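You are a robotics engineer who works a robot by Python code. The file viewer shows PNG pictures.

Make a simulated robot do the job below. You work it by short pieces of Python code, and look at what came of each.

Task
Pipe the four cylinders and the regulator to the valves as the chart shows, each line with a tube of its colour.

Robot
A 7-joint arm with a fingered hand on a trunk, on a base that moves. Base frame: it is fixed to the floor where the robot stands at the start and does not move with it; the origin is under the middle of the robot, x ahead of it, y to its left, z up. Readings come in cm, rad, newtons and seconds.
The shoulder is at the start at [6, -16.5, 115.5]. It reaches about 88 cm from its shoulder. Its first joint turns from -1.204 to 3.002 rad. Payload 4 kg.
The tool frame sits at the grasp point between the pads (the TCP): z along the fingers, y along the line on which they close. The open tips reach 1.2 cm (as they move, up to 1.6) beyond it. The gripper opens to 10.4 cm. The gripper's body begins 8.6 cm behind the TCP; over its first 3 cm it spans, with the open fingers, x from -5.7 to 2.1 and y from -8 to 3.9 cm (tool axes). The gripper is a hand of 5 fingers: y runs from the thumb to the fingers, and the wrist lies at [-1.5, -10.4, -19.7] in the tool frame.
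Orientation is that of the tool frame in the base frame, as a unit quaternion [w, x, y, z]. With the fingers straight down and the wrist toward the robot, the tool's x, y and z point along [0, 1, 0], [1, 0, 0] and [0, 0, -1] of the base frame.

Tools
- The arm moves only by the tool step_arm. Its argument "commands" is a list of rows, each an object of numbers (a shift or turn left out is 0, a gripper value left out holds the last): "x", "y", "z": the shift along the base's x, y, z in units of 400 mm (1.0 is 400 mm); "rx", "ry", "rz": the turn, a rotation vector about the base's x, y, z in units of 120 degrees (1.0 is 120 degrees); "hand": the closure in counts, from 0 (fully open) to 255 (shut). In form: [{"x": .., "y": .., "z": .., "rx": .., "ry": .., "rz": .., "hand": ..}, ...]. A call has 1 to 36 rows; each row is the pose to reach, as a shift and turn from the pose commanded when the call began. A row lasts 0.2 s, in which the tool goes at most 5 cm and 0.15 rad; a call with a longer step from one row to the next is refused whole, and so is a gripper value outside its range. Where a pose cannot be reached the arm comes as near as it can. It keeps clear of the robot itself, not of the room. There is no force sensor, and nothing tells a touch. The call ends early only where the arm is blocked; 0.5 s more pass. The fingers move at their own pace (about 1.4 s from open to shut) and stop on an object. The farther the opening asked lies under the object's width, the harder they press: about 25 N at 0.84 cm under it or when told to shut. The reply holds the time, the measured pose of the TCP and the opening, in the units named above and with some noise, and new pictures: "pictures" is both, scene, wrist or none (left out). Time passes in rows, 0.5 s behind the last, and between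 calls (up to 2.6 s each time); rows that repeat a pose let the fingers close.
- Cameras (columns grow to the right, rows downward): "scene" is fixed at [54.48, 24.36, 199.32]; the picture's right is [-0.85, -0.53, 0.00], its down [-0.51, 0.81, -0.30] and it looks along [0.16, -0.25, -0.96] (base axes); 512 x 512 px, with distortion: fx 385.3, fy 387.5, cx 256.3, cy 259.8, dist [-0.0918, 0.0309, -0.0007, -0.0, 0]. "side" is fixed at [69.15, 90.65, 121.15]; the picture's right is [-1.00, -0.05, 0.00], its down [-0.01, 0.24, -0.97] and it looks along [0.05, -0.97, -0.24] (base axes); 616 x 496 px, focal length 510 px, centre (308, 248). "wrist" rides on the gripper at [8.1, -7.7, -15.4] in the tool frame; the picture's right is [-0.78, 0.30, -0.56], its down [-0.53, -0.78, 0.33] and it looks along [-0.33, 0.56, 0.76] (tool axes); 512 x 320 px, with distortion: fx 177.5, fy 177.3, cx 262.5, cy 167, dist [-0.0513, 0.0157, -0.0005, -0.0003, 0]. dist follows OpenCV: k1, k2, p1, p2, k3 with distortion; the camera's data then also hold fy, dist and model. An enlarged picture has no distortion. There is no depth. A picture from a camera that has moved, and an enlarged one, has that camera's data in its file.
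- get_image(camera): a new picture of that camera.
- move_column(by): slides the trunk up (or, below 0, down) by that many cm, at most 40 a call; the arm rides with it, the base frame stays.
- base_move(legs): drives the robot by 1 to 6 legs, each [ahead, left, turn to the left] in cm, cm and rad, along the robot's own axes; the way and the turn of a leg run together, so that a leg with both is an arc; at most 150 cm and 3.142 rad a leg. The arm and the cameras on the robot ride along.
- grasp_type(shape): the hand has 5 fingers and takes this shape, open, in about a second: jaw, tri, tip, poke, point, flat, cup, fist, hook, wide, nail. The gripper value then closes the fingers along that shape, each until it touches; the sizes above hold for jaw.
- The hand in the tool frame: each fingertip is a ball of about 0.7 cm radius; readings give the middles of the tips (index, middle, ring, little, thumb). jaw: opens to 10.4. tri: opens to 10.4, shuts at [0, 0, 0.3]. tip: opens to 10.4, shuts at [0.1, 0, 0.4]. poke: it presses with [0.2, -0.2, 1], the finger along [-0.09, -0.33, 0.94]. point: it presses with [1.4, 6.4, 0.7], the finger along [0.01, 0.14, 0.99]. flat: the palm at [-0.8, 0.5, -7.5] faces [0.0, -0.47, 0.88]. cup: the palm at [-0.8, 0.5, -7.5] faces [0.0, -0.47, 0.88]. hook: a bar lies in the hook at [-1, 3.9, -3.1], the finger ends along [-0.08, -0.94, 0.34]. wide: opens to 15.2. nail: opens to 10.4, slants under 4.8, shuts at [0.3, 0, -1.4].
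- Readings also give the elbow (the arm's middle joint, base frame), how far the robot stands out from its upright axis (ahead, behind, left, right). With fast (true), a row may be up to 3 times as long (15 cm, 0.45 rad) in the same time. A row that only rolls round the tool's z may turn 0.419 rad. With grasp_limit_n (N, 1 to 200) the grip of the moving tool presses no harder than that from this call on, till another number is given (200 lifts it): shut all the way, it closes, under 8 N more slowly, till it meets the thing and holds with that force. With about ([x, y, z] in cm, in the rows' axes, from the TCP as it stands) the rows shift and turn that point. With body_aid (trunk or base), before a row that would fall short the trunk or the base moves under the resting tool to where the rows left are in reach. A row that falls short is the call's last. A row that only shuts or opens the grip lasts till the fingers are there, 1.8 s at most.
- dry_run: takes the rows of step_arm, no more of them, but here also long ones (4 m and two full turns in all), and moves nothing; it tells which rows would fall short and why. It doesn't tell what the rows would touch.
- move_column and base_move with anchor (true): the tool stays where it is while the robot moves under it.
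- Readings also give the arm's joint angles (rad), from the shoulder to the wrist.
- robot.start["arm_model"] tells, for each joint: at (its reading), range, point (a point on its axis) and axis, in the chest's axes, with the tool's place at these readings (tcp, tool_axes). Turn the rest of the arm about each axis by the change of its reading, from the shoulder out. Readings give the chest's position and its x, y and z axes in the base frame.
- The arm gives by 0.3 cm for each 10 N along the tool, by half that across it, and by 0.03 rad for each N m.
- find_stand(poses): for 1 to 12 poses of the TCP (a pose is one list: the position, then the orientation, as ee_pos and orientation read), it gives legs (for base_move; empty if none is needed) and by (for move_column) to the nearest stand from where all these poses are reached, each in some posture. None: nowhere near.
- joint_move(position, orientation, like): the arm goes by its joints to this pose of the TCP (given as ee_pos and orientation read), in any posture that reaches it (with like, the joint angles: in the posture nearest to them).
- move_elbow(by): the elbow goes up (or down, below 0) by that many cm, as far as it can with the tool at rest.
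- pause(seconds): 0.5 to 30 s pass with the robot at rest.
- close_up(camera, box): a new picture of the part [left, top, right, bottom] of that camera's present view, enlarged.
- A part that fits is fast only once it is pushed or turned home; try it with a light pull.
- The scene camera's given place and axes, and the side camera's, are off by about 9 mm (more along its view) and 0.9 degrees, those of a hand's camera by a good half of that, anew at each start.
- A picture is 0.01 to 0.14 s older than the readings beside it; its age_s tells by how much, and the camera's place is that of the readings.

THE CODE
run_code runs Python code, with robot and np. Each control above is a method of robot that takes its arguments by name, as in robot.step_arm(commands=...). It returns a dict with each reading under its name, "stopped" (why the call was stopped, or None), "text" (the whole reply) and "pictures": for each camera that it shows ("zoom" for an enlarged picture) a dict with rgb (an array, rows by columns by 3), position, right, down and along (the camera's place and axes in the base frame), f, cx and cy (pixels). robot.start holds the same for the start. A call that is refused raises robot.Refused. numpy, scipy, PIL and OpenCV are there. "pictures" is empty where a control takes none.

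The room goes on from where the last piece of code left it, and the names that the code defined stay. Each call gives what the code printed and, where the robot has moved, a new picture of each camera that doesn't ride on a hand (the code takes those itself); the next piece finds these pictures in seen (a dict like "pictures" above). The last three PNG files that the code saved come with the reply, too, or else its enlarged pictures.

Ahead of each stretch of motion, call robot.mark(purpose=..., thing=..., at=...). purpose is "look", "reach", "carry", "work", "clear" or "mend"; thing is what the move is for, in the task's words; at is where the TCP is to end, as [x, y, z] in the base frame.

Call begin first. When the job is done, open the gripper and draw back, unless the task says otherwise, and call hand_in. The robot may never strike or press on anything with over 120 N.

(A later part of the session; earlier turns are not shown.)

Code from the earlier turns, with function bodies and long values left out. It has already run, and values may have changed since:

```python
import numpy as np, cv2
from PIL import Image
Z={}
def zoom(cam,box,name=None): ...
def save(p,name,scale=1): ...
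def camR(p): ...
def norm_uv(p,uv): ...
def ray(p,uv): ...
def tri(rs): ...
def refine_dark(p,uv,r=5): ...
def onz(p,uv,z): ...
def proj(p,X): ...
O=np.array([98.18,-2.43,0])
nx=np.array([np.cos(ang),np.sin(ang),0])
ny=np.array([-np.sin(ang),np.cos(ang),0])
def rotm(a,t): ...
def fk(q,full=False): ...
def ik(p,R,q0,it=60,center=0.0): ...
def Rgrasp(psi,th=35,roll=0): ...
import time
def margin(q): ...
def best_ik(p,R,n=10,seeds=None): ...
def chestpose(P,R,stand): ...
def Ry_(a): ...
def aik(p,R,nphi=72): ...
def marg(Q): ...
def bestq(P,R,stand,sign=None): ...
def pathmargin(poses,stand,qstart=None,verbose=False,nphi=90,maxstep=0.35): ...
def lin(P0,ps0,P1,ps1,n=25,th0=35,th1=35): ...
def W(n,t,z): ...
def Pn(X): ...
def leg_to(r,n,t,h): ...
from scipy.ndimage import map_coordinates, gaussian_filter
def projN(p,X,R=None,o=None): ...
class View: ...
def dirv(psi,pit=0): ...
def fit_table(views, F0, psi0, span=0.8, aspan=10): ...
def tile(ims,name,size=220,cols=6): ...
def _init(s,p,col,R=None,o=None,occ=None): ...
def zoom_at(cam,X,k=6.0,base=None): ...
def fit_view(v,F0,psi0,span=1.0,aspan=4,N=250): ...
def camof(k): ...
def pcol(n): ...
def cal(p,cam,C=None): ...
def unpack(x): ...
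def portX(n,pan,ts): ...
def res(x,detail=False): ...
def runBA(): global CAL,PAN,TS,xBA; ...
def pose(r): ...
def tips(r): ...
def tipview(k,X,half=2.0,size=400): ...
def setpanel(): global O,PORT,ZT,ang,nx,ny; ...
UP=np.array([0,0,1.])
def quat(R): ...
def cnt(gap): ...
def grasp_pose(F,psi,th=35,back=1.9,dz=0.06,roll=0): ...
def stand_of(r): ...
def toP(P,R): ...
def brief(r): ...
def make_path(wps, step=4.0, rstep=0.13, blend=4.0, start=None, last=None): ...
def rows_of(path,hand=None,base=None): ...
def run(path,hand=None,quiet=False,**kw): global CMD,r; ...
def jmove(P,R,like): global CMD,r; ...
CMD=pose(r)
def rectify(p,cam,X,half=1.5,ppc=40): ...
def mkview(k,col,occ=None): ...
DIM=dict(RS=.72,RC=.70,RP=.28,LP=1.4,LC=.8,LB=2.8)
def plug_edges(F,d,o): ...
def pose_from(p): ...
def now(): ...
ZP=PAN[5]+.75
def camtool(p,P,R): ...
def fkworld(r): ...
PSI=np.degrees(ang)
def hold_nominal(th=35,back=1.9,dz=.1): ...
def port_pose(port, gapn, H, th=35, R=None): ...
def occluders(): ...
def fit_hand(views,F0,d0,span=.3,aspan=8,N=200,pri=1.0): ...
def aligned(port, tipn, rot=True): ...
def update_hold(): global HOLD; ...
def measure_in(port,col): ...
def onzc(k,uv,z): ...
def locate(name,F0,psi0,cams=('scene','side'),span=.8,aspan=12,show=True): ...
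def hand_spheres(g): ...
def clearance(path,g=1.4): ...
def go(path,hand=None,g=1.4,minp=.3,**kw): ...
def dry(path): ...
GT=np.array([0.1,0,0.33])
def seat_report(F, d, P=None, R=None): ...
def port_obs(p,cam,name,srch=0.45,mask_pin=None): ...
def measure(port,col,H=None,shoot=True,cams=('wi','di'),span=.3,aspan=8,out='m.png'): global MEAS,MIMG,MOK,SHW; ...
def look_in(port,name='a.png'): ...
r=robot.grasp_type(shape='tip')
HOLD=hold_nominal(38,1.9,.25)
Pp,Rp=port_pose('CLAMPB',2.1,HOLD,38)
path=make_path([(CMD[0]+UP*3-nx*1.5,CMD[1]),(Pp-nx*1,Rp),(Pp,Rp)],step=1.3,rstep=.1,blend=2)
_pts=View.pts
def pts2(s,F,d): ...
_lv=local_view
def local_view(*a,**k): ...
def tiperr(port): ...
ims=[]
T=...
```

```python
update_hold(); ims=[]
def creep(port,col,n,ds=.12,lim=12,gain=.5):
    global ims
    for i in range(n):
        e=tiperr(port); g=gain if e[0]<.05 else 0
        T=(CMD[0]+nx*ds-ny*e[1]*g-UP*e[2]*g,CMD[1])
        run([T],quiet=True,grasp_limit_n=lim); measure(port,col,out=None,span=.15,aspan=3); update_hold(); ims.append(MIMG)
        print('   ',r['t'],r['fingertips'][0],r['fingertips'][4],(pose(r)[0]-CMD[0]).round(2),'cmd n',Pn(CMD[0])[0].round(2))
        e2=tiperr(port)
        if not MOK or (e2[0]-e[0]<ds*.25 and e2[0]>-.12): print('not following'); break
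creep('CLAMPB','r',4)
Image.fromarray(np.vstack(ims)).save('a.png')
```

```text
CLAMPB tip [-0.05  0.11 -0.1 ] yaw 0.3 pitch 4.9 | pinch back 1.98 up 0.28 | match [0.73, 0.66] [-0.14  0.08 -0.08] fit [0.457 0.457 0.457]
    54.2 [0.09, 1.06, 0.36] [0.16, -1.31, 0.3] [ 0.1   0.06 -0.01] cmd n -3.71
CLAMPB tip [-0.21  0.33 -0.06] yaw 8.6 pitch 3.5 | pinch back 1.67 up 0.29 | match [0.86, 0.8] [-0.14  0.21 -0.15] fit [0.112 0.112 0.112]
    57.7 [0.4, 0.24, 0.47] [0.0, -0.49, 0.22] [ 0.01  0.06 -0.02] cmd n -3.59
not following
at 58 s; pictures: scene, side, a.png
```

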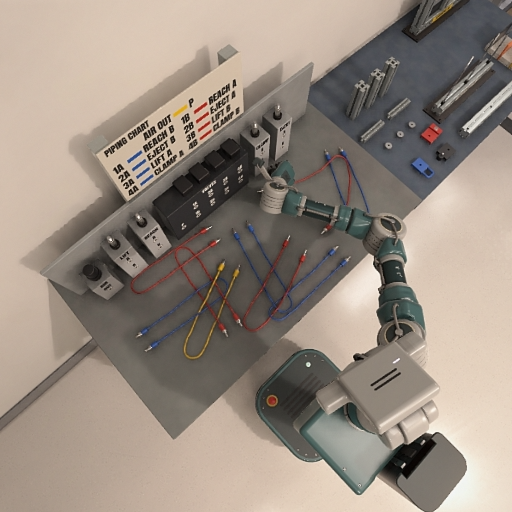

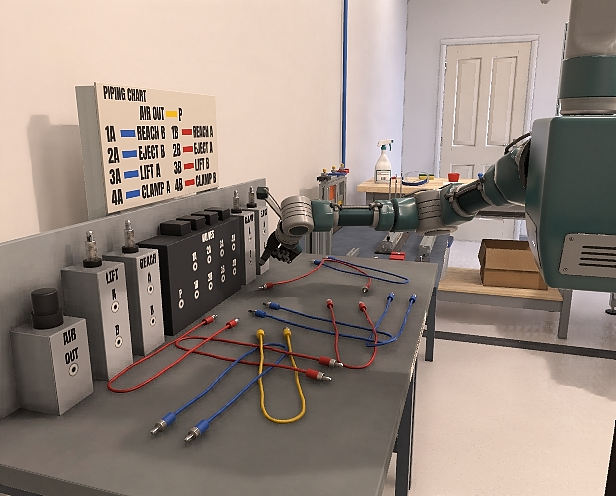

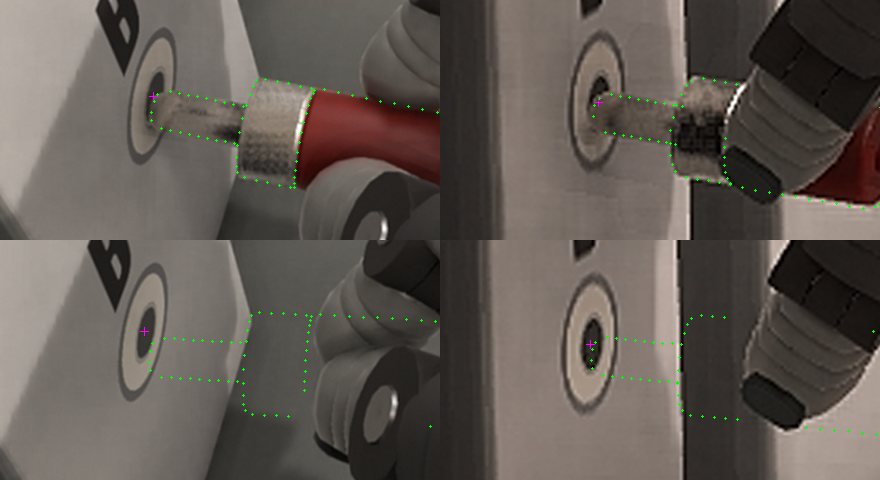

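```python
def find_plug(name,cam,box_center,k=3,guess=None):
    pass
Z['w6']=zoom_at('wrist',W(-5,-29,82.6),2.5); save(Z['w6'],'a.png',1.2)
def blob_plugs(k,col,minr=.5):
    # sleeves = colour blobs that survive an opening wider than the tube
    v=mkview(k,col); X=onzc(k,(Z[k]['rgb'].shape[1]/2,Z[k]['rgb'].shape[0]/2),ZP); s=v.p['f']/((X-v.o)@v.R[:,2])
    m=(v.ch>.2).astype(np.uint8); n=int(2*minr*s*.8)|1; mo=cv2.morphologyEx(m,cv2.MORPH_OPEN,cv2.getStructuringElement(cv2.MORPH_ELLIPSE,(n,n)))
    nl,lab,st,ce=cv2.connectedComponentsWithStats(mo); out=[]
    for i in range(1,nl):
        if st[i,4]<.9*s*s: continue
        C=onzc(k,ce[i],ZP); best=[]
        for ps in range(0,360,10):
            d=dirv(ps); q=projN(v.p,C-np.outer(np.linspace(1.3,2.6,6),d),v.R,v.o); q2=projN(v.p,C+np.outer(np.linspace(1.4,2.6,6),d),v.R,v.o)
            best.append((v.score(C+1.8*d,d,.12)+.15*(map_coordinates(m.astype(float),[q[:,1],q[:,0]],order=1).mean()-map_coordinates(m.astype(float),[q2[:,1],q2[:,0]],order=1).mean()),ps))
        sc_,ps=max(best); F,ps,s2=fit_table([v],C+1.8*dirv(ps),ps,.3,8); out.append((F,ps,s2))
    return out
for F,ps,s_ in blob_plugs('w6','r'): print(Pn(F),ps-PSI,s_)
F,ps,_=locate('R4a',F,ps,('wrist','side'),.3,5)
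```

```text
[ -5.099 -28.437  82.642] 60.21953977229317 0.44992053265771553
R4a [ -5.13 -28.43  82.64] psi 60.4 score 0.34
at 58 s; pictures: a.png, l.png
```

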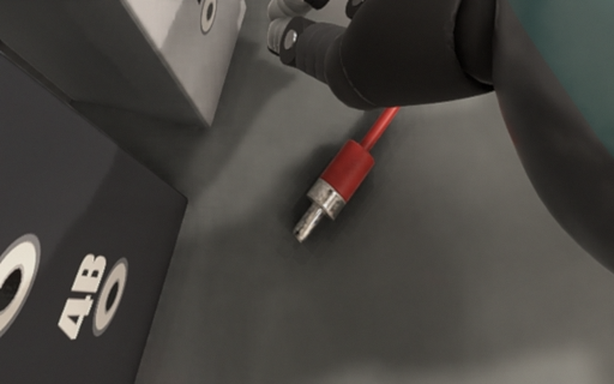

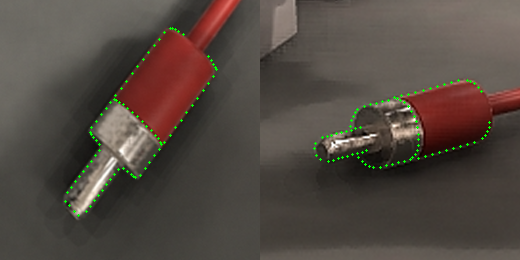

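```python
TH=40
Pg,Rg=grasp_pose(F,ps,TH,back=1.8,dz=.05); print(Pg)
robot.mark(purpose='mend',thing='red tube plug that slipped out',at=Pg.round(1).tolist())
path=make_path([(CMD[0]-nx*2.5,CMD[1]),(Pg+UP*3,Rg),(Pg,Rg)],step=1.4,blend=2)
go(path,cnt(2.3),2.3,grasp_limit_n=5); print(r['fingertips'],[round(t[2],2) for t in tips(r)])
run([CMD],255,grasp_limit_n=5); print(r['fingertips'],[round(t[2],2) for t in tips(r)])
Z['w4']=zoom_at('wrist',F-dirv(ps),6); Z['d4']=zoom_at('side',F-dirv(ps)*2,14)
Image.fromarray(np.hstack([Z['w4']['rgb'],Z['d4']['rgb'][88:408]])).save('a.png')
```

```text
[ 84.413 -29.939  82.88 ]
clear: panel [2.8, 1.0, 11.0] bench [0.5, 10.0, 13.0]
t 61.1 TCP(n,t,z) [ -6.13 -30.12  83.27] gap 2.0 q [0.93, 1.134, -1.211, 1.401, 1.206, -0.391, 1.122] elb [-53. -43. 107.] H 115.5 stopped None | err [0.06 0.11 0.39] [ 0.18 -0.09  0.01]
[[-0.01, 1.74, 0.48], [-0.81, -0.45, -4.65], [-2.59, -0.73, -5.49], [-3.65, -0.81, -6.19], [0.02, -1.79, 0.25]] [np.float64(82.89), np.float64(83.09)]
t 62.0 TCP(n,t,z) [ -6.12 -30.11  83.23] gap 0.75 q [0.93, 1.133, -1.211, 1.4, 1.208, -0.393, 1.121] elb [-52. -43. 106.] H 115.49 stopped None | err [0.08 0.12 0.35] [0.24 0.05 0.06]
[[0.1, 1.22, 0.51], [-0.81, -0.45, -4.65], [-2.59, -0.73, -5.49], [-3.65, -0.81, -6.19], [0.04, -1.28, 0.3]] [np.float64(82.9), np.float64(83.03)]
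at 62 s; pictures: scene, side, a.png
```

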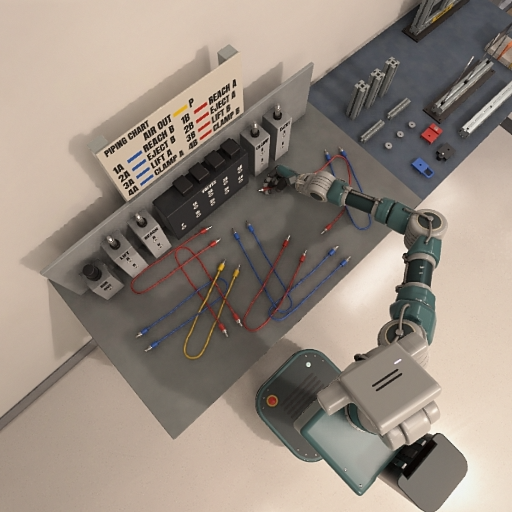

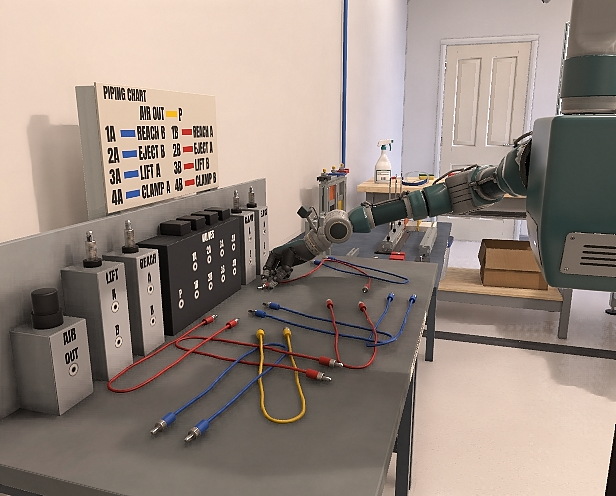

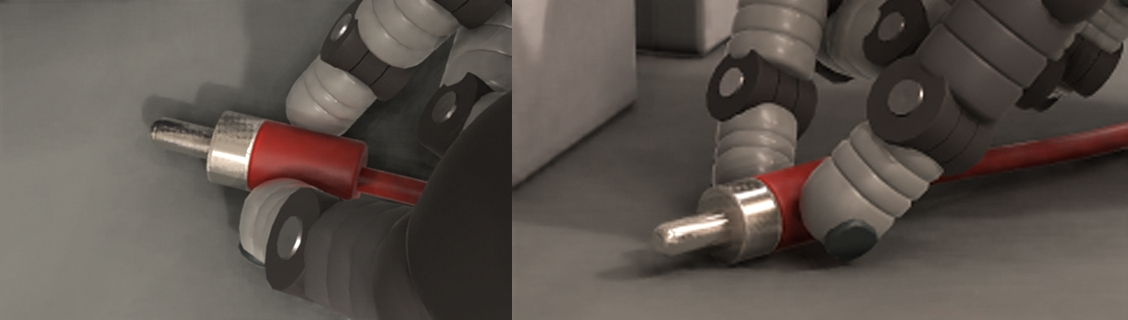

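```python
SER=[]
def snap():
    X=CMD[0]+CMD[1]@np.array([.8,0,.9])
    SER.append((r['t'],zoom_at('wrist',X,8),zoom_at('side',X,20),r['fingertips'][0],r['fingertips'][4]))
snap()
run([(CMD[0]+UP*s,CMD[1]) for s in(.6,1.2,1.8)]); snap()
for i in range(2):
    r=robot.pause(seconds=2); snap()
for s in SER: print(s[0],s[3],s[4])
Image.fromarray(np.vstack([np.hstack([s[1]['rgb'][30:290],s[2]['rgb'][118:378]]) for s in SER])).save('a.png')
```

```text
t 63.6 TCP(n,t,z) [ -6.09 -30.15  84.74] gap 0.81 q [0.946, 1.152, -1.199, 1.431, 1.204, -0.429, 1.134] elb [-53. -43. 107.] H 115.56 stopped None | err [0.09 0.07 0.06] [0.2  0.15 0.07]
62.0 [0.1, 1.22, 0.51] [0.04, -1.28, 0.3]
63.6 [0.11, 1.15, 0.37] [0.04, -1.28, 0.3]
65.6 [0.11, 1.15, 0.37] [0.04, -1.28, 0.3]
67.6 [0.11, 1.15, 0.37] [0.04, -1.28, 0.3]
at 68 s; pictures: scene, side, a.png
```

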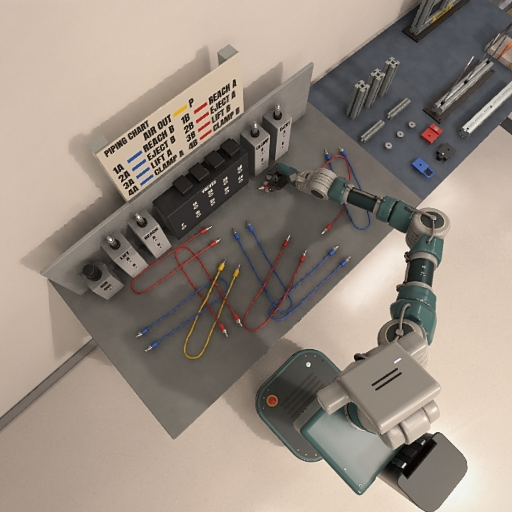

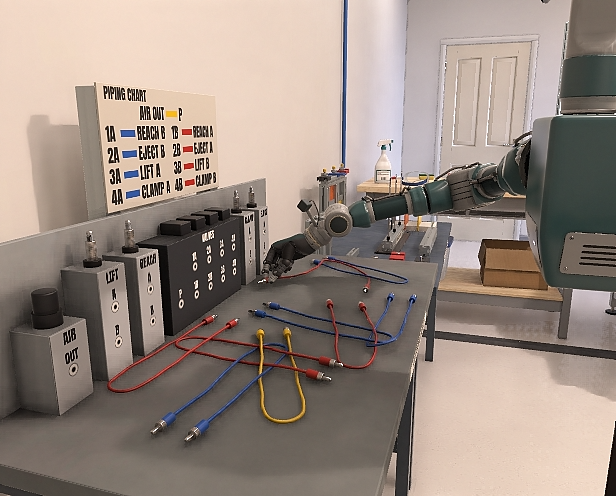

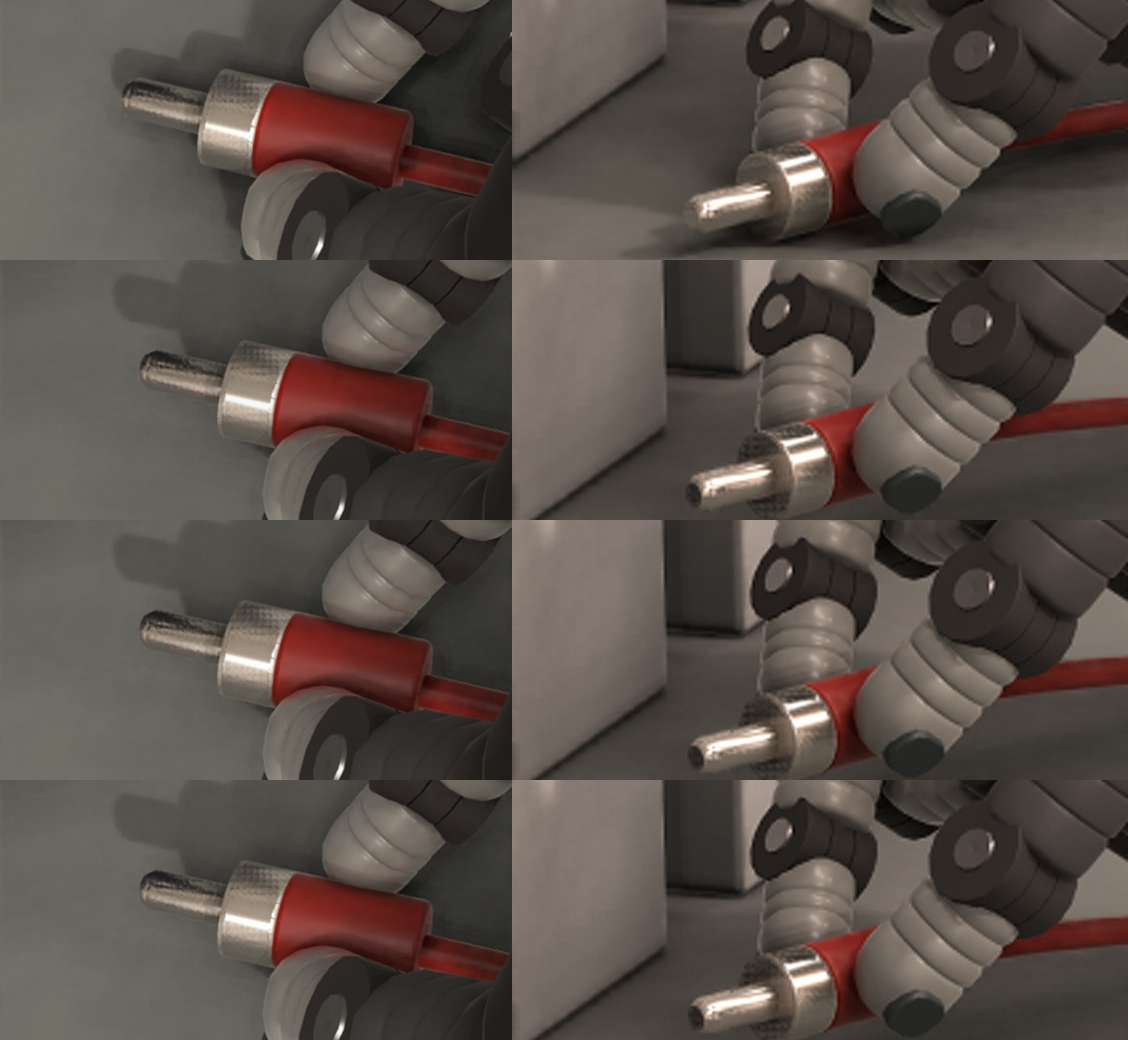

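```python
HOLD=hold_nominal(TH,1.75,.3)
Pp,Rp=port_pose('CLAMPB',2.0,HOLD,TH)
robot.mark(purpose='carry',thing='red tube plug to CLAMP B',at=port_pose('CLAMPB',0,HOLD,TH)[0].round(1).tolist())
path=make_path([(CMD[0]+UP*2.5,CMD[1]),(Pp-nx*1.5,Rp),(Pp,Rp)],step=1.5,rstep=.11,blend=2)
go(path); print(r['fingertips']); time.sleep(.3); ims=[]
measure('CLAMPB','r',out=None); update_hold(); ims.append(MIMG)
err=pose(r)[0]-CMD[0]
T=aligned('CLAMPB',-0.3); T=(T[0]+err*.7,T[1])
run(make_path([T],step=.5,rstep=.05)); time.sleep(.3)
measure('CLAMPB','r',out=None); update_hold(); ims.append(MIMG); print(r['fingertips'])
Image.fromarray(np.vstack(ims)).save('a.png')
```

```text
clear: panel [3.0, 0.0, 13.0] bench [2.9, 10.0, 0.0]
t 71.0 TCP(n,t,z) [ -4.06 -33.45  87.91] gap 0.81 q [0.934, 0.873, -1.014, 1.524, 0.272, -1.452, 2.407] elb [-47. -38. 103.] H 115.39 stopped None | err [-0.02  0.01 -0.12] [ 0.17 -0.15  0.09]
[[0.11, 1.15, 0.37], [-0.73, -0.23, -5.41], [-2.49, -0.64, -6.2], [-3.61, -0.74, -6.71], [0.04, -1.28, 0.3]]
CLAMPB tip [-0.7  0.3 -0. ] yaw 2.5 pitch 2.3 | pinch back 1.75 up 0.08 | match [0.89, 0.85] [-0.04  0.12 -0.08] fit [0.418 0.417 0.397]
t 72.1 TCP(n,t,z) [ -3.63 -33.64  88.03] gap 0.81 q [0.965, 0.831, -1.016, 1.466, 0.281, -1.508, 2.381] elb [-45. -37. 102.] H 115.39 stopped None | err [ 0.   -0.04 -0.05] [-0.14  0.08 -0.05]
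CLAMPB tip [-0.26  0.   -0.08] yaw -0.1 pitch 0.6 | pinch back 1.77 up 0.17 | match [0.88, 0.87] [-0.13  0.14 -0.1 ] fit [0.411 0.41  0.41 ]
[[0.11, 1.15, 0.37], [-0.73, -0.23, -5.41], [-2.49, -0.64, -6.2], [-3.61, -0.74, -6.71], [0.04, -1.28, 0.3]]
at 72 s; pictures: scene, side, a.png
```

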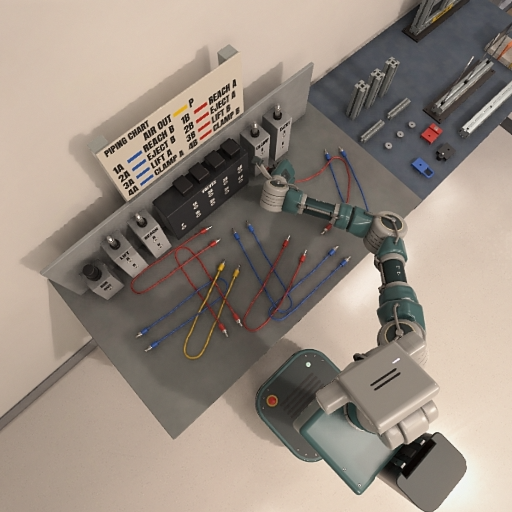

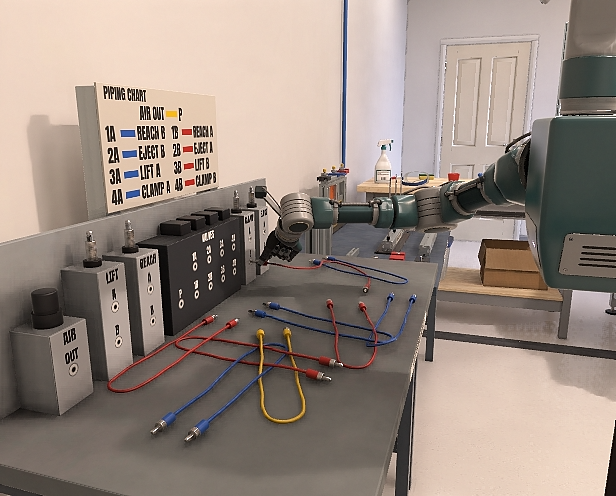

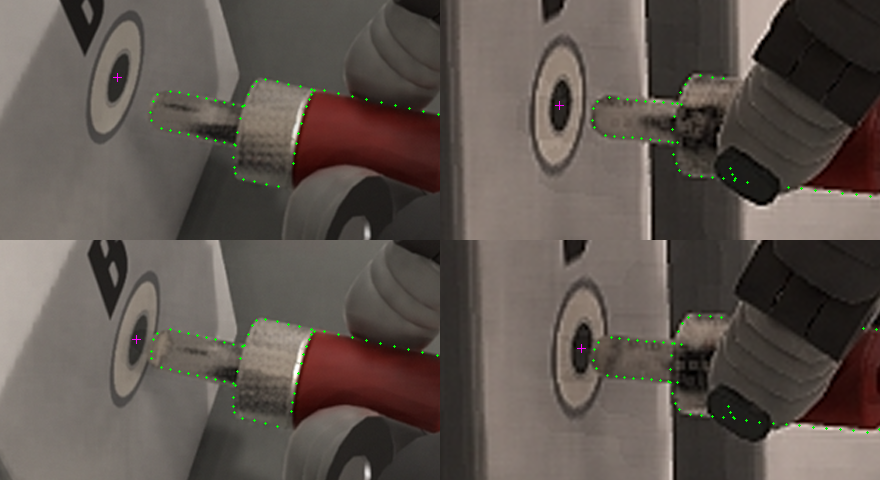

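```python
robot.mark(purpose='work',thing='push the red plug home in CLAMP B',at=aligned('CLAMPB',1.34)[0].round(1).tolist())
ims=[]
creep('CLAMPB','r',4,ds=.16,lim=5,gain=.5)
Image.fromarray(np.vstack(ims)).save('a.png')
```

```text
CLAMPB tip [-0.13  0.1   0.28] yaw 2.2 pitch 9.1 | pinch back 1.79 up 0.26 | match [0.84, 0.71] [-0.15  0.11 -0.09] fit [0.396 0.395 0.394]
    72.6 [0.11, 1.15, 0.37] [0.04, -1.28, 0.3] [ 0.02  0.25 -0.1 ] cmd n -3.48
CLAMPB tip [0.1  0.16 0.14] yaw 1.2 pitch 13.0 | pinch back 1.70 up 0.40 | match [0.88, 0.83] [-0.13  0.2  -0.13] fit [0.117 0.116 0.116]
    76.2 [0.25, 0.33, 0.43] [-0.06, -0.82, 0.46] [ 0.01  0.02 -0.17] cmd n -3.32
not following
at 78 s; pictures: scene, side, a.png
```

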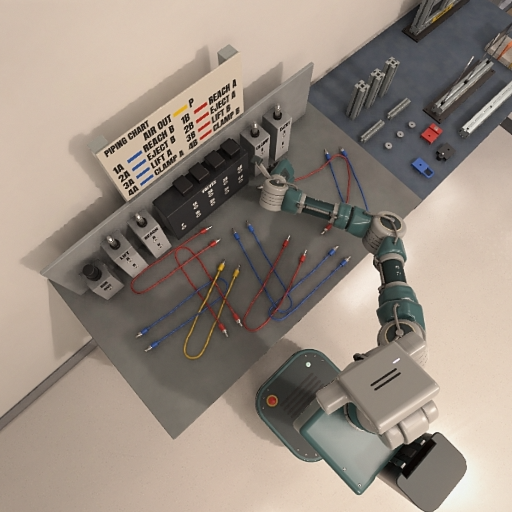

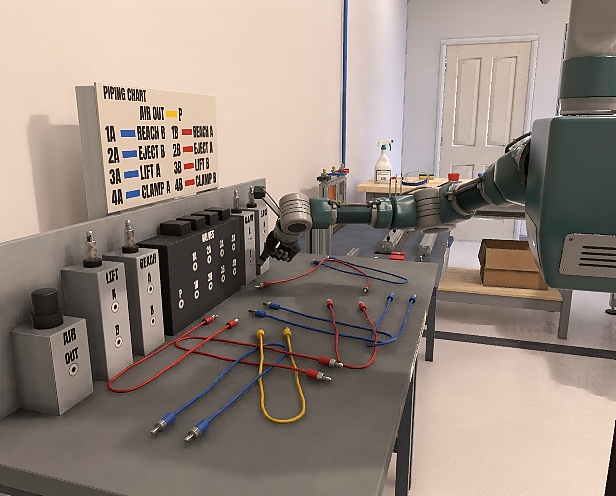

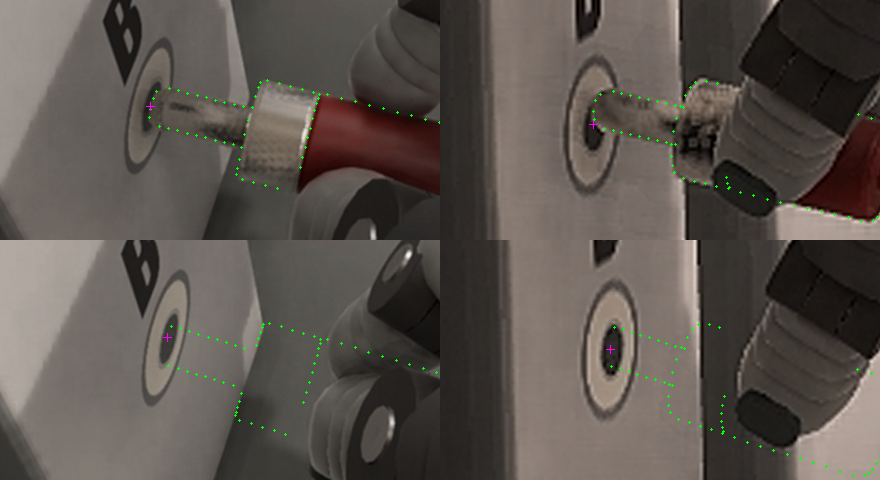

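```python
Z['w6']=zoom_at('wrist',W(-4,-29,82.6),2.5)
for F,ps,s_ in blob_plugs('w6','r'): print(Pn(F),ps-PSI,s_)
F,ps,_=locate('R4a',F,ps,('wrist','side'),.3,5)
print(r['text'])
Pg,Rg=grasp_pose(F,ps,TH,back=1.8,dz=.05); clearance([(Pg,Rg)],2.3)
```

```text
[ -4.029 -29.088  82.642] 58.46022087445151 0.43972886637949044
R4a [ -4.05 -29.08  82.64] psi 58.4 score 0.33
t: 76.2
ee_pos: [86.27, -33.95, 87.81]
orientation: [0.051, 0.935, -0.144, 0.32]
finger_gap: 0.01
shape: tip
fingertips: [[0.25, 0.33, 0.43], [-0.73, -0.32, -5.19], [-2.47, -0.67, -5.91], [-3.59, -0.76, -6.46], [-0.06, -0.82, 0.46]]
joint angles: [0.969, 0.822, -1.016, 1.449, 0.278, -1.499, 2.377]
elbow: [45.09, -25.56, 102.63]
joints allow a turn about the tool's z of: [2.094, -6.283]
trunk travel left (down, up): [-65.0, 26.0]
robot x, y, heading: [29.56, 19.68, -0.25]
stands out: [69.9, 24.0, 24.0, 48.3]
chest position: [29.61, 19.38, 115.39]
chest axes: [[0.9682, -0.2502, -0.0028], [0.2502, 0.9682, 0.0032], [0.0019, -0.0038, 1.0]]
clear: panel [1.9, 1.0, 0.0] bench [0.5, 10.0, 0.0]
at 80 s; pictures: l.png
```

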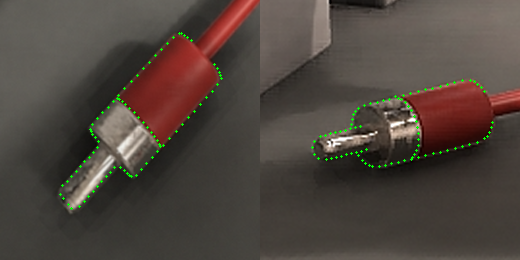

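```python
Pg,Rg=grasp_pose(F,ps,TH,back=1.8,dz=.0,roll=-3)
robot.mark(purpose='mend',thing='red tube plug that slipped out',at=Pg.round(1).tolist())
path=make_path([(CMD[0]-nx*2.5,CMD[1]),(Pg+UP*3,Rg),(Pg,Rg)],step=1.4,blend=2)
go(path,cnt(2.3),2.3)
run([CMD],255); print(r['fingertips'],[round(t[2],2) for t in tips(r)])
SER=[]
run([(CMD[0]+UP*s,CMD[1]) for s in(.6,1.2,1.8)]); snap()
run([(CMD[0]+UP*.16,CMD[1])],grasp_limit_n=5); snap()
time.sleep(3)
run([(CMD[0]+UP*.16,CMD[1])],grasp_limit_n=5); snap()
for s in SER: print(s[0],s[3],s[4])
def showser(): Image.fromarray(np.vstack([np.hstack([s[1]['rgb'][50:270],s[2]['rgb'][138:358]]) for s in SER])).save('a.png')
showser()
```

```text
clear: panel [1.9, 1.0, 10.0] bench [0.6, 10.0, 12.0]
t 82.7 TCP(n,t,z) [ -5.23 -30.96  83.15] gap 2.07 q [0.941, 1.124, -1.239, 1.386, 1.044, -0.346, 1.272] elb [-52. -43. 106.] H 115.43 stopped None | err [-0.09 -0.08  0.32] [ 0.14 -0.26  0.2 ]
t 84.0 TCP(n,t,z) [ -5.12 -30.75  83.11] gap 0.57 q [0.939, 1.121, -1.241, 1.386, 1.044, -0.346, 1.272] elb [-52. -43. 106.] H 115.41 stopped None | err [0.07 0.09 0.28] [ 0.3  -0.2   0.37]
[[0.06, 1.02, 0.36], [-0.83, -0.29, -5.06], [-2.51, -0.75, -5.95], [-3.49, -0.68, -6.52], [0.28, -1.38, 0.29]] [np.float64(82.93), np.float64(83.0)]
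t 85.0 TCP(n,t,z) [ -5.06 -30.66  84.53] gap 0.4 q [0.955, 1.14, -1.225, 1.422, 1.033, -0.386, 1.288] elb [-52. -43. 107.] H 115.59 stopped None | err [ 0.15  0.16 -0.1 ] [0.11 0.   0.32]
t 85.8 TCP(n,t,z) [ -5.14 -30.74  84.66] gap 0.37 q [0.977, 1.143, -1.257, 1.424, 1.037, -0.379, 1.299] elb [-52. -43. 107.] H 115.64 stopped None | err [ 0.05  0.11 -0.13] [0.11 0.   0.32]
t 86.3 TCP(n,t,z) [ -5.12 -30.76  84.96] gap 0.37 q [0.979, 1.145, -1.255, 1.426, 1.038, -0.38, 1.297] elb [-52. -43. 107.] H 115.64 stopped None | err [0.06 0.08 0.01] [0.11 0.   0.32]
85.0 [0.08, 1.08, 0.5] [0.09, -1.24, 0.36]
85.8 [0.08, 1.08, 0.5] [0.09, -1.24, 0.36]
86.3 [0.08, 1.08, 0.5] [0.09, -1.24, 0.36]
at 86 s; pictures: scene, side, a.png
```

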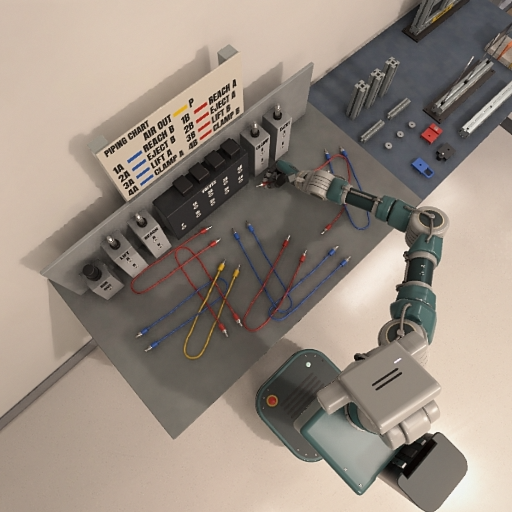

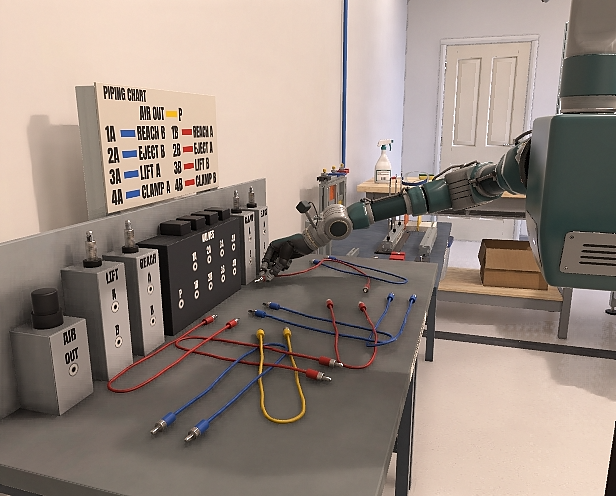

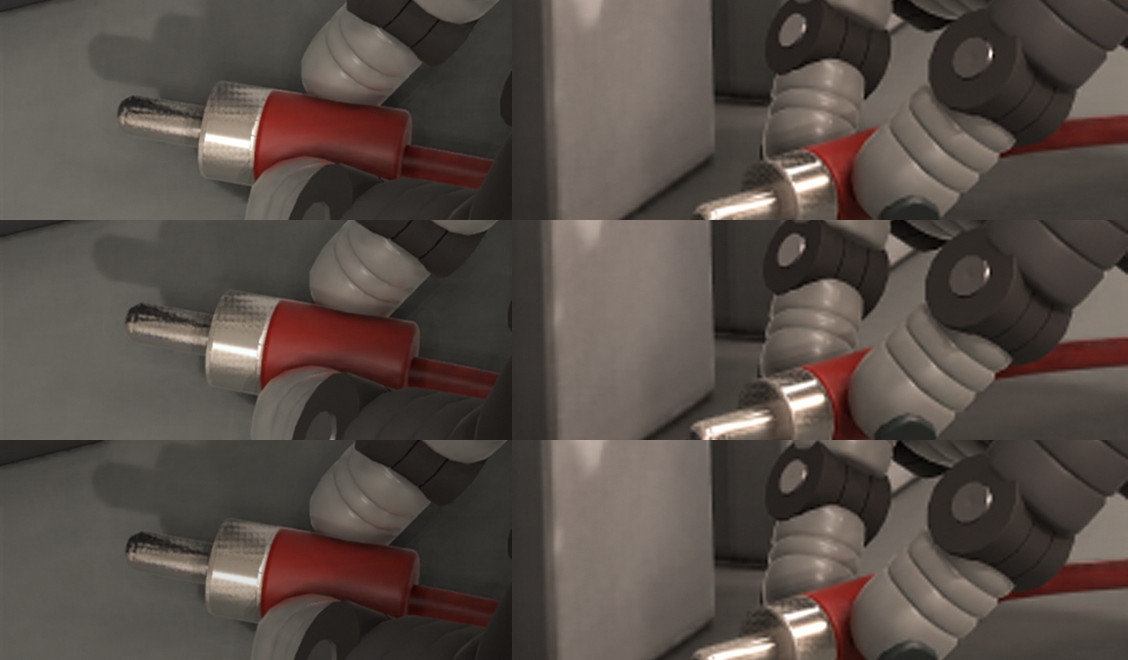

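```python
HOLD=hold_nominal(TH,1.75,.2)
Pp,Rp=port_pose('CLAMPB',2.5,HOLD,TH)
robot.mark(purpose='carry',thing='red tube plug to CLAMP B',at=port_pose('CLAMPB',0,HOLD,TH)[0].round(1).tolist())
path=make_path([(CMD[0]+UP*2.5,CMD[1]),(Pp-nx*1.5,Rp),(Pp,Rp)],step=1.5,rstep=.11,blend=2)
go(path,grasp_limit_n=10); print(r['fingertips']); time.sleep(.3); ims=[]
measure('CLAMPB','r',out=None); update_hold(); ims.append(MIMG)
T1=aligned('CLAMPB',-0.95); T=aligned('CLAMPB',-0.55)
run([T1,T1,((T1[0]+T[0])/2,T[1]),T]); time.sleep(.3)
measure('CLAMPB','r',out=None); update_hold(); ims.append(MIMG); print(r['fingertips'])
Image.fromarray(np.vstack(ims)).save('a.png')
```

```text
clear: panel [2.3, 2.0, 0.0] bench [3.3, 10.0, 0.0]
t 89.4 TCP(n,t,z) [ -4.65 -33.45  87.83] gap 0.44 q [0.927, 0.881, -1.023, 1.538, 0.269, -1.457, 2.417] elb [-47. -38. 103.] H 115.66 stopped None | err [-0.11  0.03 -0.1 ] [-0.1   0.25 -0.03]
[[0.05, 0.99, 0.49], [-0.86, -0.24, -5.56], [-2.56, -0.54, -6.33], [-3.71, -0.6, -6.85], [0.16, -1.26, 0.26]]
CLAMPB tip [-1.14  0.23 -0.29] yaw 0.7 pitch 0.7 | pinch back 1.82 up 0.27 | match [0.91, 0.83] [-0.01  0.08 -0.05] fit [0.415 0.414 0.414]
t 90.5 TCP(n,t,z) [ -4.02 -33.72  88.09] gap 0.44 q [0.962, 0.873, -1.045, 1.506, 0.293, -1.456, 2.41] elb [-46. -38. 103.] H 115.48 stopped None | err [-0.09 -0.05 -0.18] [ 0.31 -0.18  0.14]
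CLAMPB tip [-0.45  0.04  0.05] yaw 0.9 pitch 1.1 | pinch back 1.81 up 0.16 | match [0.87, 0.86] [-0.05  0.15 -0.09] fit [0.415 0.415 0.415]
[[0.05, 0.99, 0.49], [-0.86, -0.24, -5.56], [-2.56, -0.54, -6.33], [-3.71, -0.6, -6.85], [0.16, -1.26, 0.26]]
at 90 s; pictures: scene, side, a.png
```

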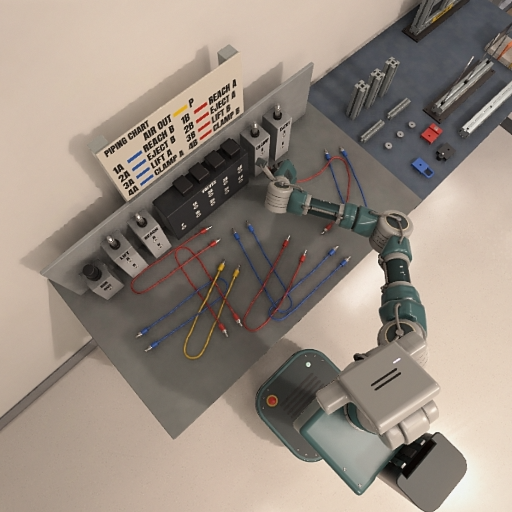

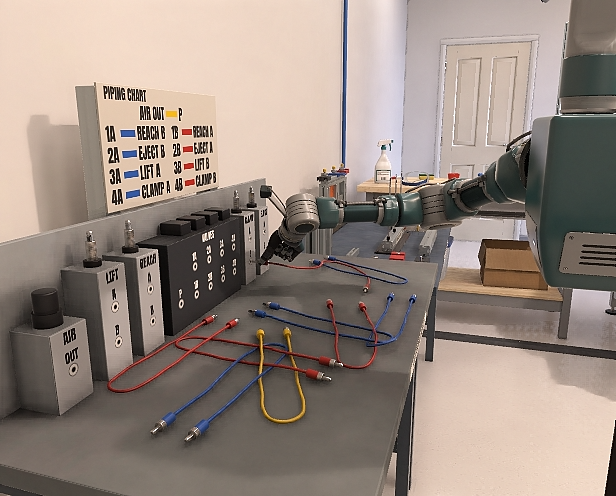

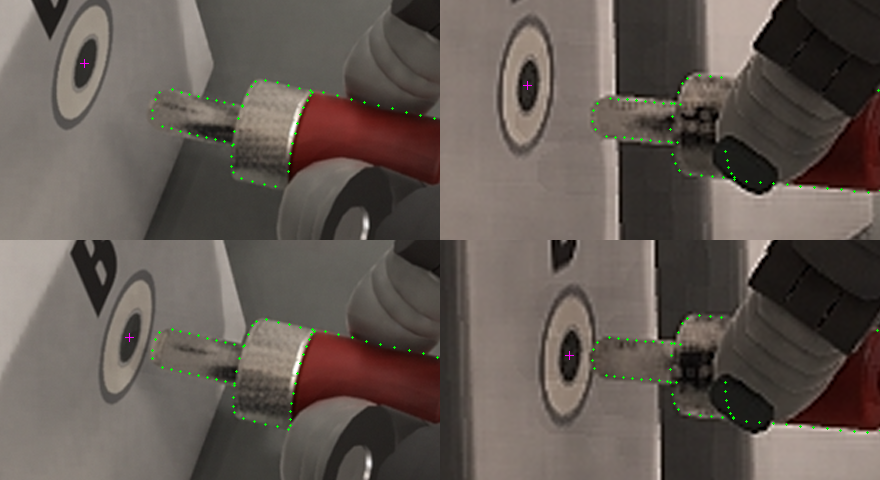

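```python
robot.mark(purpose='work',thing='push the red plug home in CLAMP B',at=aligned('CLAMPB',1.34)[0].round(1).tolist())
WB=robot.get_image(camera='wrist')['pictures']['wrist']; Xw=CMD[0]+CMD[1]@np.array([1.2,0,1.2])
def quick(port):
    a=zoom_at('side',PORT[port]-nx*1.3,18)['rgb'][118:378]; b=zoom_at('wrist',Xw,7,base=WB)['rgb'][30:290]; return np.hstack([b,a])
P0=CMD[0]-ny*.02-UP*.02; R_=CMD[1]
run([(P0+nx*s,R_) for s in(1.0,2.0)]); ims=[quick('CLAMPB')]; print(r['fingertips'])
time.sleep(1.5); ims.append(quick('CLAMPB'))
Image.fromarray(np.vstack(ims)).save('a.png')
```

```text
t 91.3 TCP(n,t,z) [ -2.11 -33.74  88.25] gap 0.27 q [0.988, 0.822, -1.042, 1.414, 0.284, -1.426, 2.377] elb [-45. -36. 103.] H 115.68 stopped None | err [-0.18 -0.03  0.  ] [ 0.31 -0.18  0.14]
[[0.09, 0.67, 0.49], [-0.74, -0.31, -5.65], [-2.55, -0.51, -6.38], [-3.71, -0.6, -6.85], [0.12, -1.04, 0.36]]
at 91 s; pictures: scene, side, a.png
```

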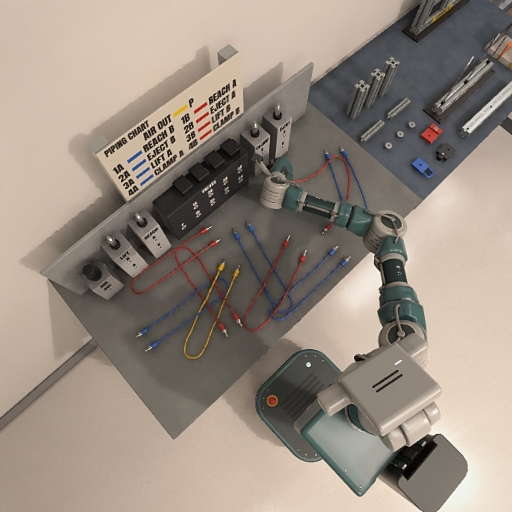

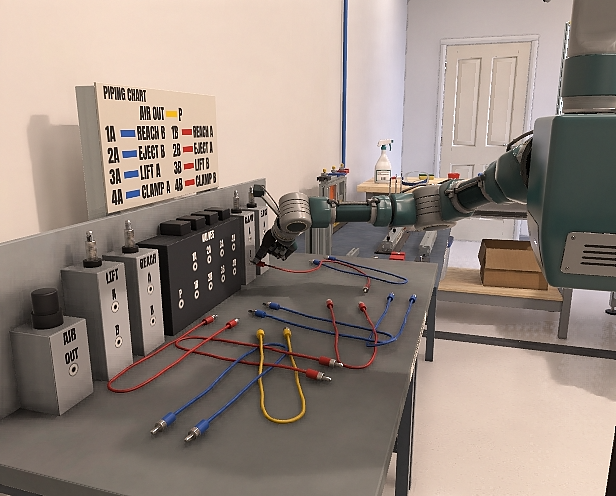

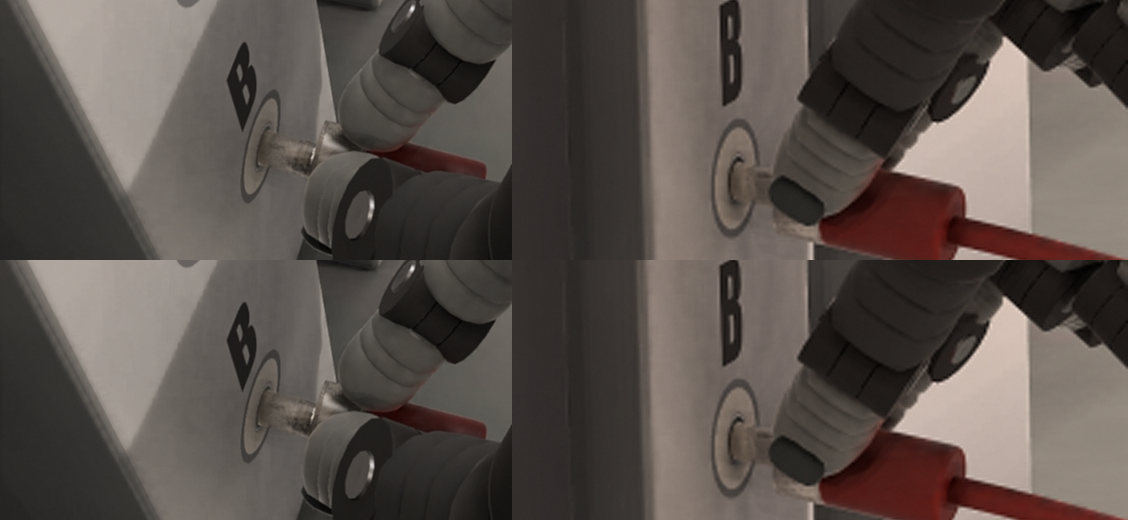

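```python
d0=dirv(PSI,8); F0=PORT['CLAMPB']-d0*.95
F,d=measure('CLAMPB','r',(CMD[1].T@(F0-CMD[0]),CMD[1].T@d0),span=.2,aspan=5)
print(Pn(F)-Pn(PORT['CLAMPB']),[Pn(t)-Pn(PORT['CLAMPB']) for t in tips(r)])
Z['d4']=zoom_at('side',PORT['CLAMPB']-nx*4,9); save(Z['d4'],'a.png',1.4)
```

```text
CLAMPB tip [0.41 0.08 0.05] yaw 3.0 pitch 9.0 | pinch back 0.84 up 0.55 | match [0.85, 0.69] [-0.06  0.14 -0.08] fit [0.18 0.18 0.18]
[-0.912  0.012 -0.162] [array([-1.732, -0.959,  0.378]), array([-1.774,  0.75 ,  0.507])]
at 91 s; pictures: m.png, a.png
```

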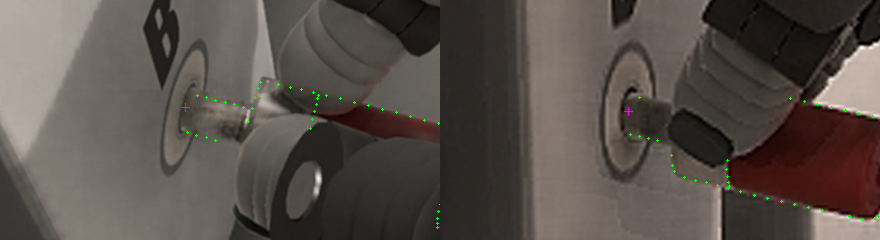

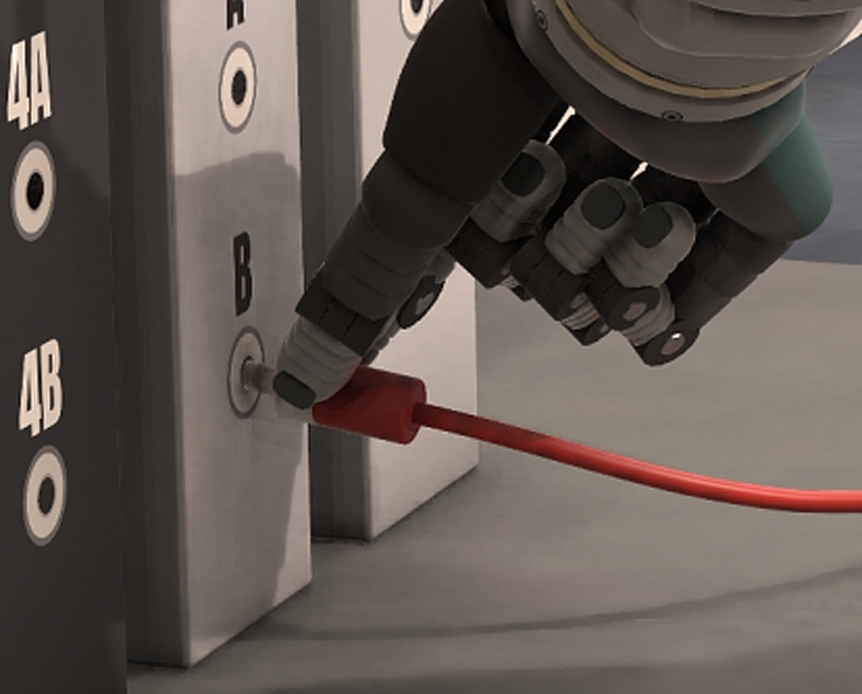

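```python
Fh,dh=MEAS
robot.mark(purpose='mend',thing='grip the red plug anew on its axis',at=CMD[0].round(1).tolist())
run([CMD],cnt(2.0)); print(r['fingertips']); time.sleep(1)
ims=[quick('CLAMPB')]
F,d=measure('CLAMPB','r',(CMD[1].T@(Fh-CMD[0]),CMD[1].T@dh),span=.2,aspan=5)
Image.fromarray(np.vstack(ims)).save('a.png')
```

```text
t 93.0 TCP(n,t,z) [ -1.82 -33.6   87.97] gap 1.98 q [0.988, 0.82, -1.042, 1.412, 0.283, -1.422, 2.379] elb [-45. -37. 103.] H 115.64 stopped None | err [ 0.13  0.03 -0.28] [ 0.16 -0.16  0.2 ]
[[-0.03, 1.81, 0.33], [-0.93, -0.5, -4.81], [-2.53, -0.57, -5.69], [-3.61, -0.92, -6.15], [-0.03, -1.76, 0.38]]
CLAMPB tip [ 0.38  0.18 -0.11] yaw 3.9 pitch 4.0 | pinch back 0.81 up 0.31 | match [0.85, 0.55] [-0.19  0.14 -0.1 ] fit [0.193 0.192 0.192]
at 93 s; pictures: scene, side, m.png, a.png
```

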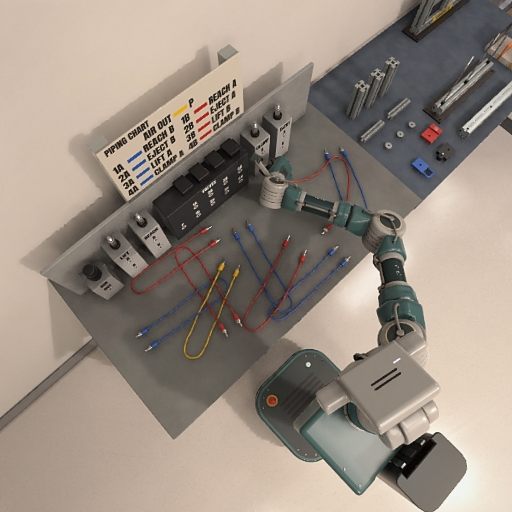

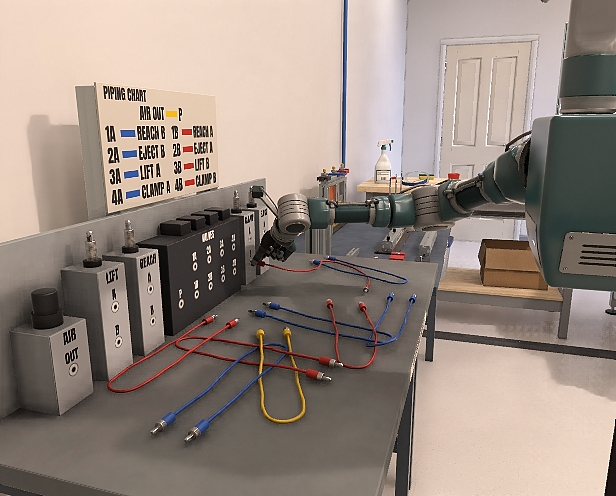

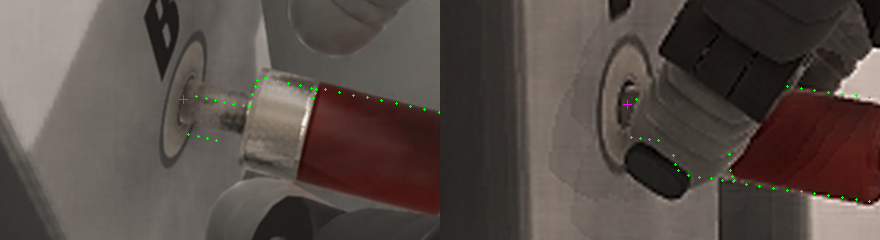

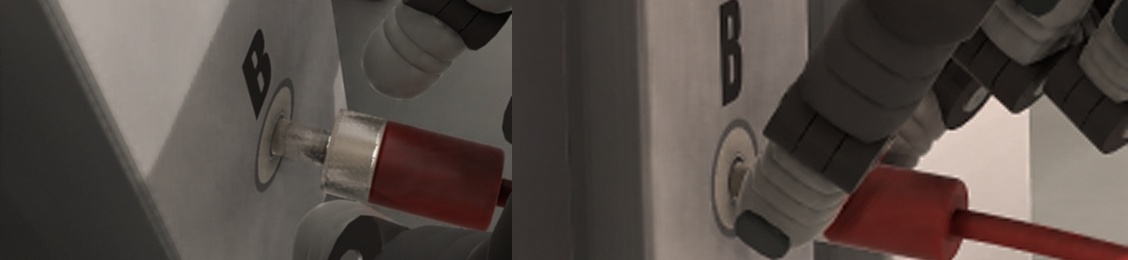

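```python
def pinch_pose(X,R): return X-R@GT,R
d0=dirv(PSI+2,5.5); F0=PORT['CLAMPB']-d0*.97-UP*.04
T=pinch_pose(F0-2.15*d0+UP*.05,CMD[1]); print(Pn(T[0])-Pn(CMD[0]))
run(make_path([T],step=.7)); time.sleep(.3)
_occ=occluders
def occluders(g=None):
    P,R=CMD; out=[]; t=np.array(r['fingertips']); a=t[4][1]+1.25; b=t[0][1]-1.1
    for c,rr in [((.15,-1.25+a,.3),.85),((.15,-1.75+a,-.4),.85),((.2,-2.2+a,-1.1),.9),((.2,-2.6+a*.8,-1.8),.95),((.2,-3+a*.6,-2.6),.95),((.15,1.1+b,.4),.72),((.2,1.7+b,-.1),.72),((.3,2.3+b*.8,-.7),.8)]: out.append((P+R@np.array(c),rr))
    return out
F,d=measure('CLAMPB','r',(CMD[1].T@(F0-CMD[0]),CMD[1].T@d0),span=.2,aspan=5)
print([Pn(t)-Pn(PORT['CLAMPB']) for t in tips(r)], Pn(F-2.15*d)-Pn(PORT['CLAMPB']))
```

```text
[-1.45   0.104 -0.798]
t 94.4 TCP(n,t,z) [ -3.39 -33.56  87.39] gap 1.94 q [0.953, 0.85, -1.037, 1.47, 0.278, -1.435, 2.405] elb [-46. -37. 103.] H 115.64 stopped None | err [ 0.   -0.   -0.06] [ 0.16 -0.16  0.2 ]
CLAMPB tip [ 0.39 -0.    0.01] yaw 2.3 pitch 7.0 | pinch back 2.28 up -0.10 | match [0.85, 0.75] [-0.13  0.1  -0.08] fit [0.409 0.409 0.409]
[array([-3.164, -1.825, -0.484]), array([-3.154,  1.655, -0.463])] [-3.067 -0.142 -0.42 ]
at 94 s; pictures: scene, side, m.png
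```

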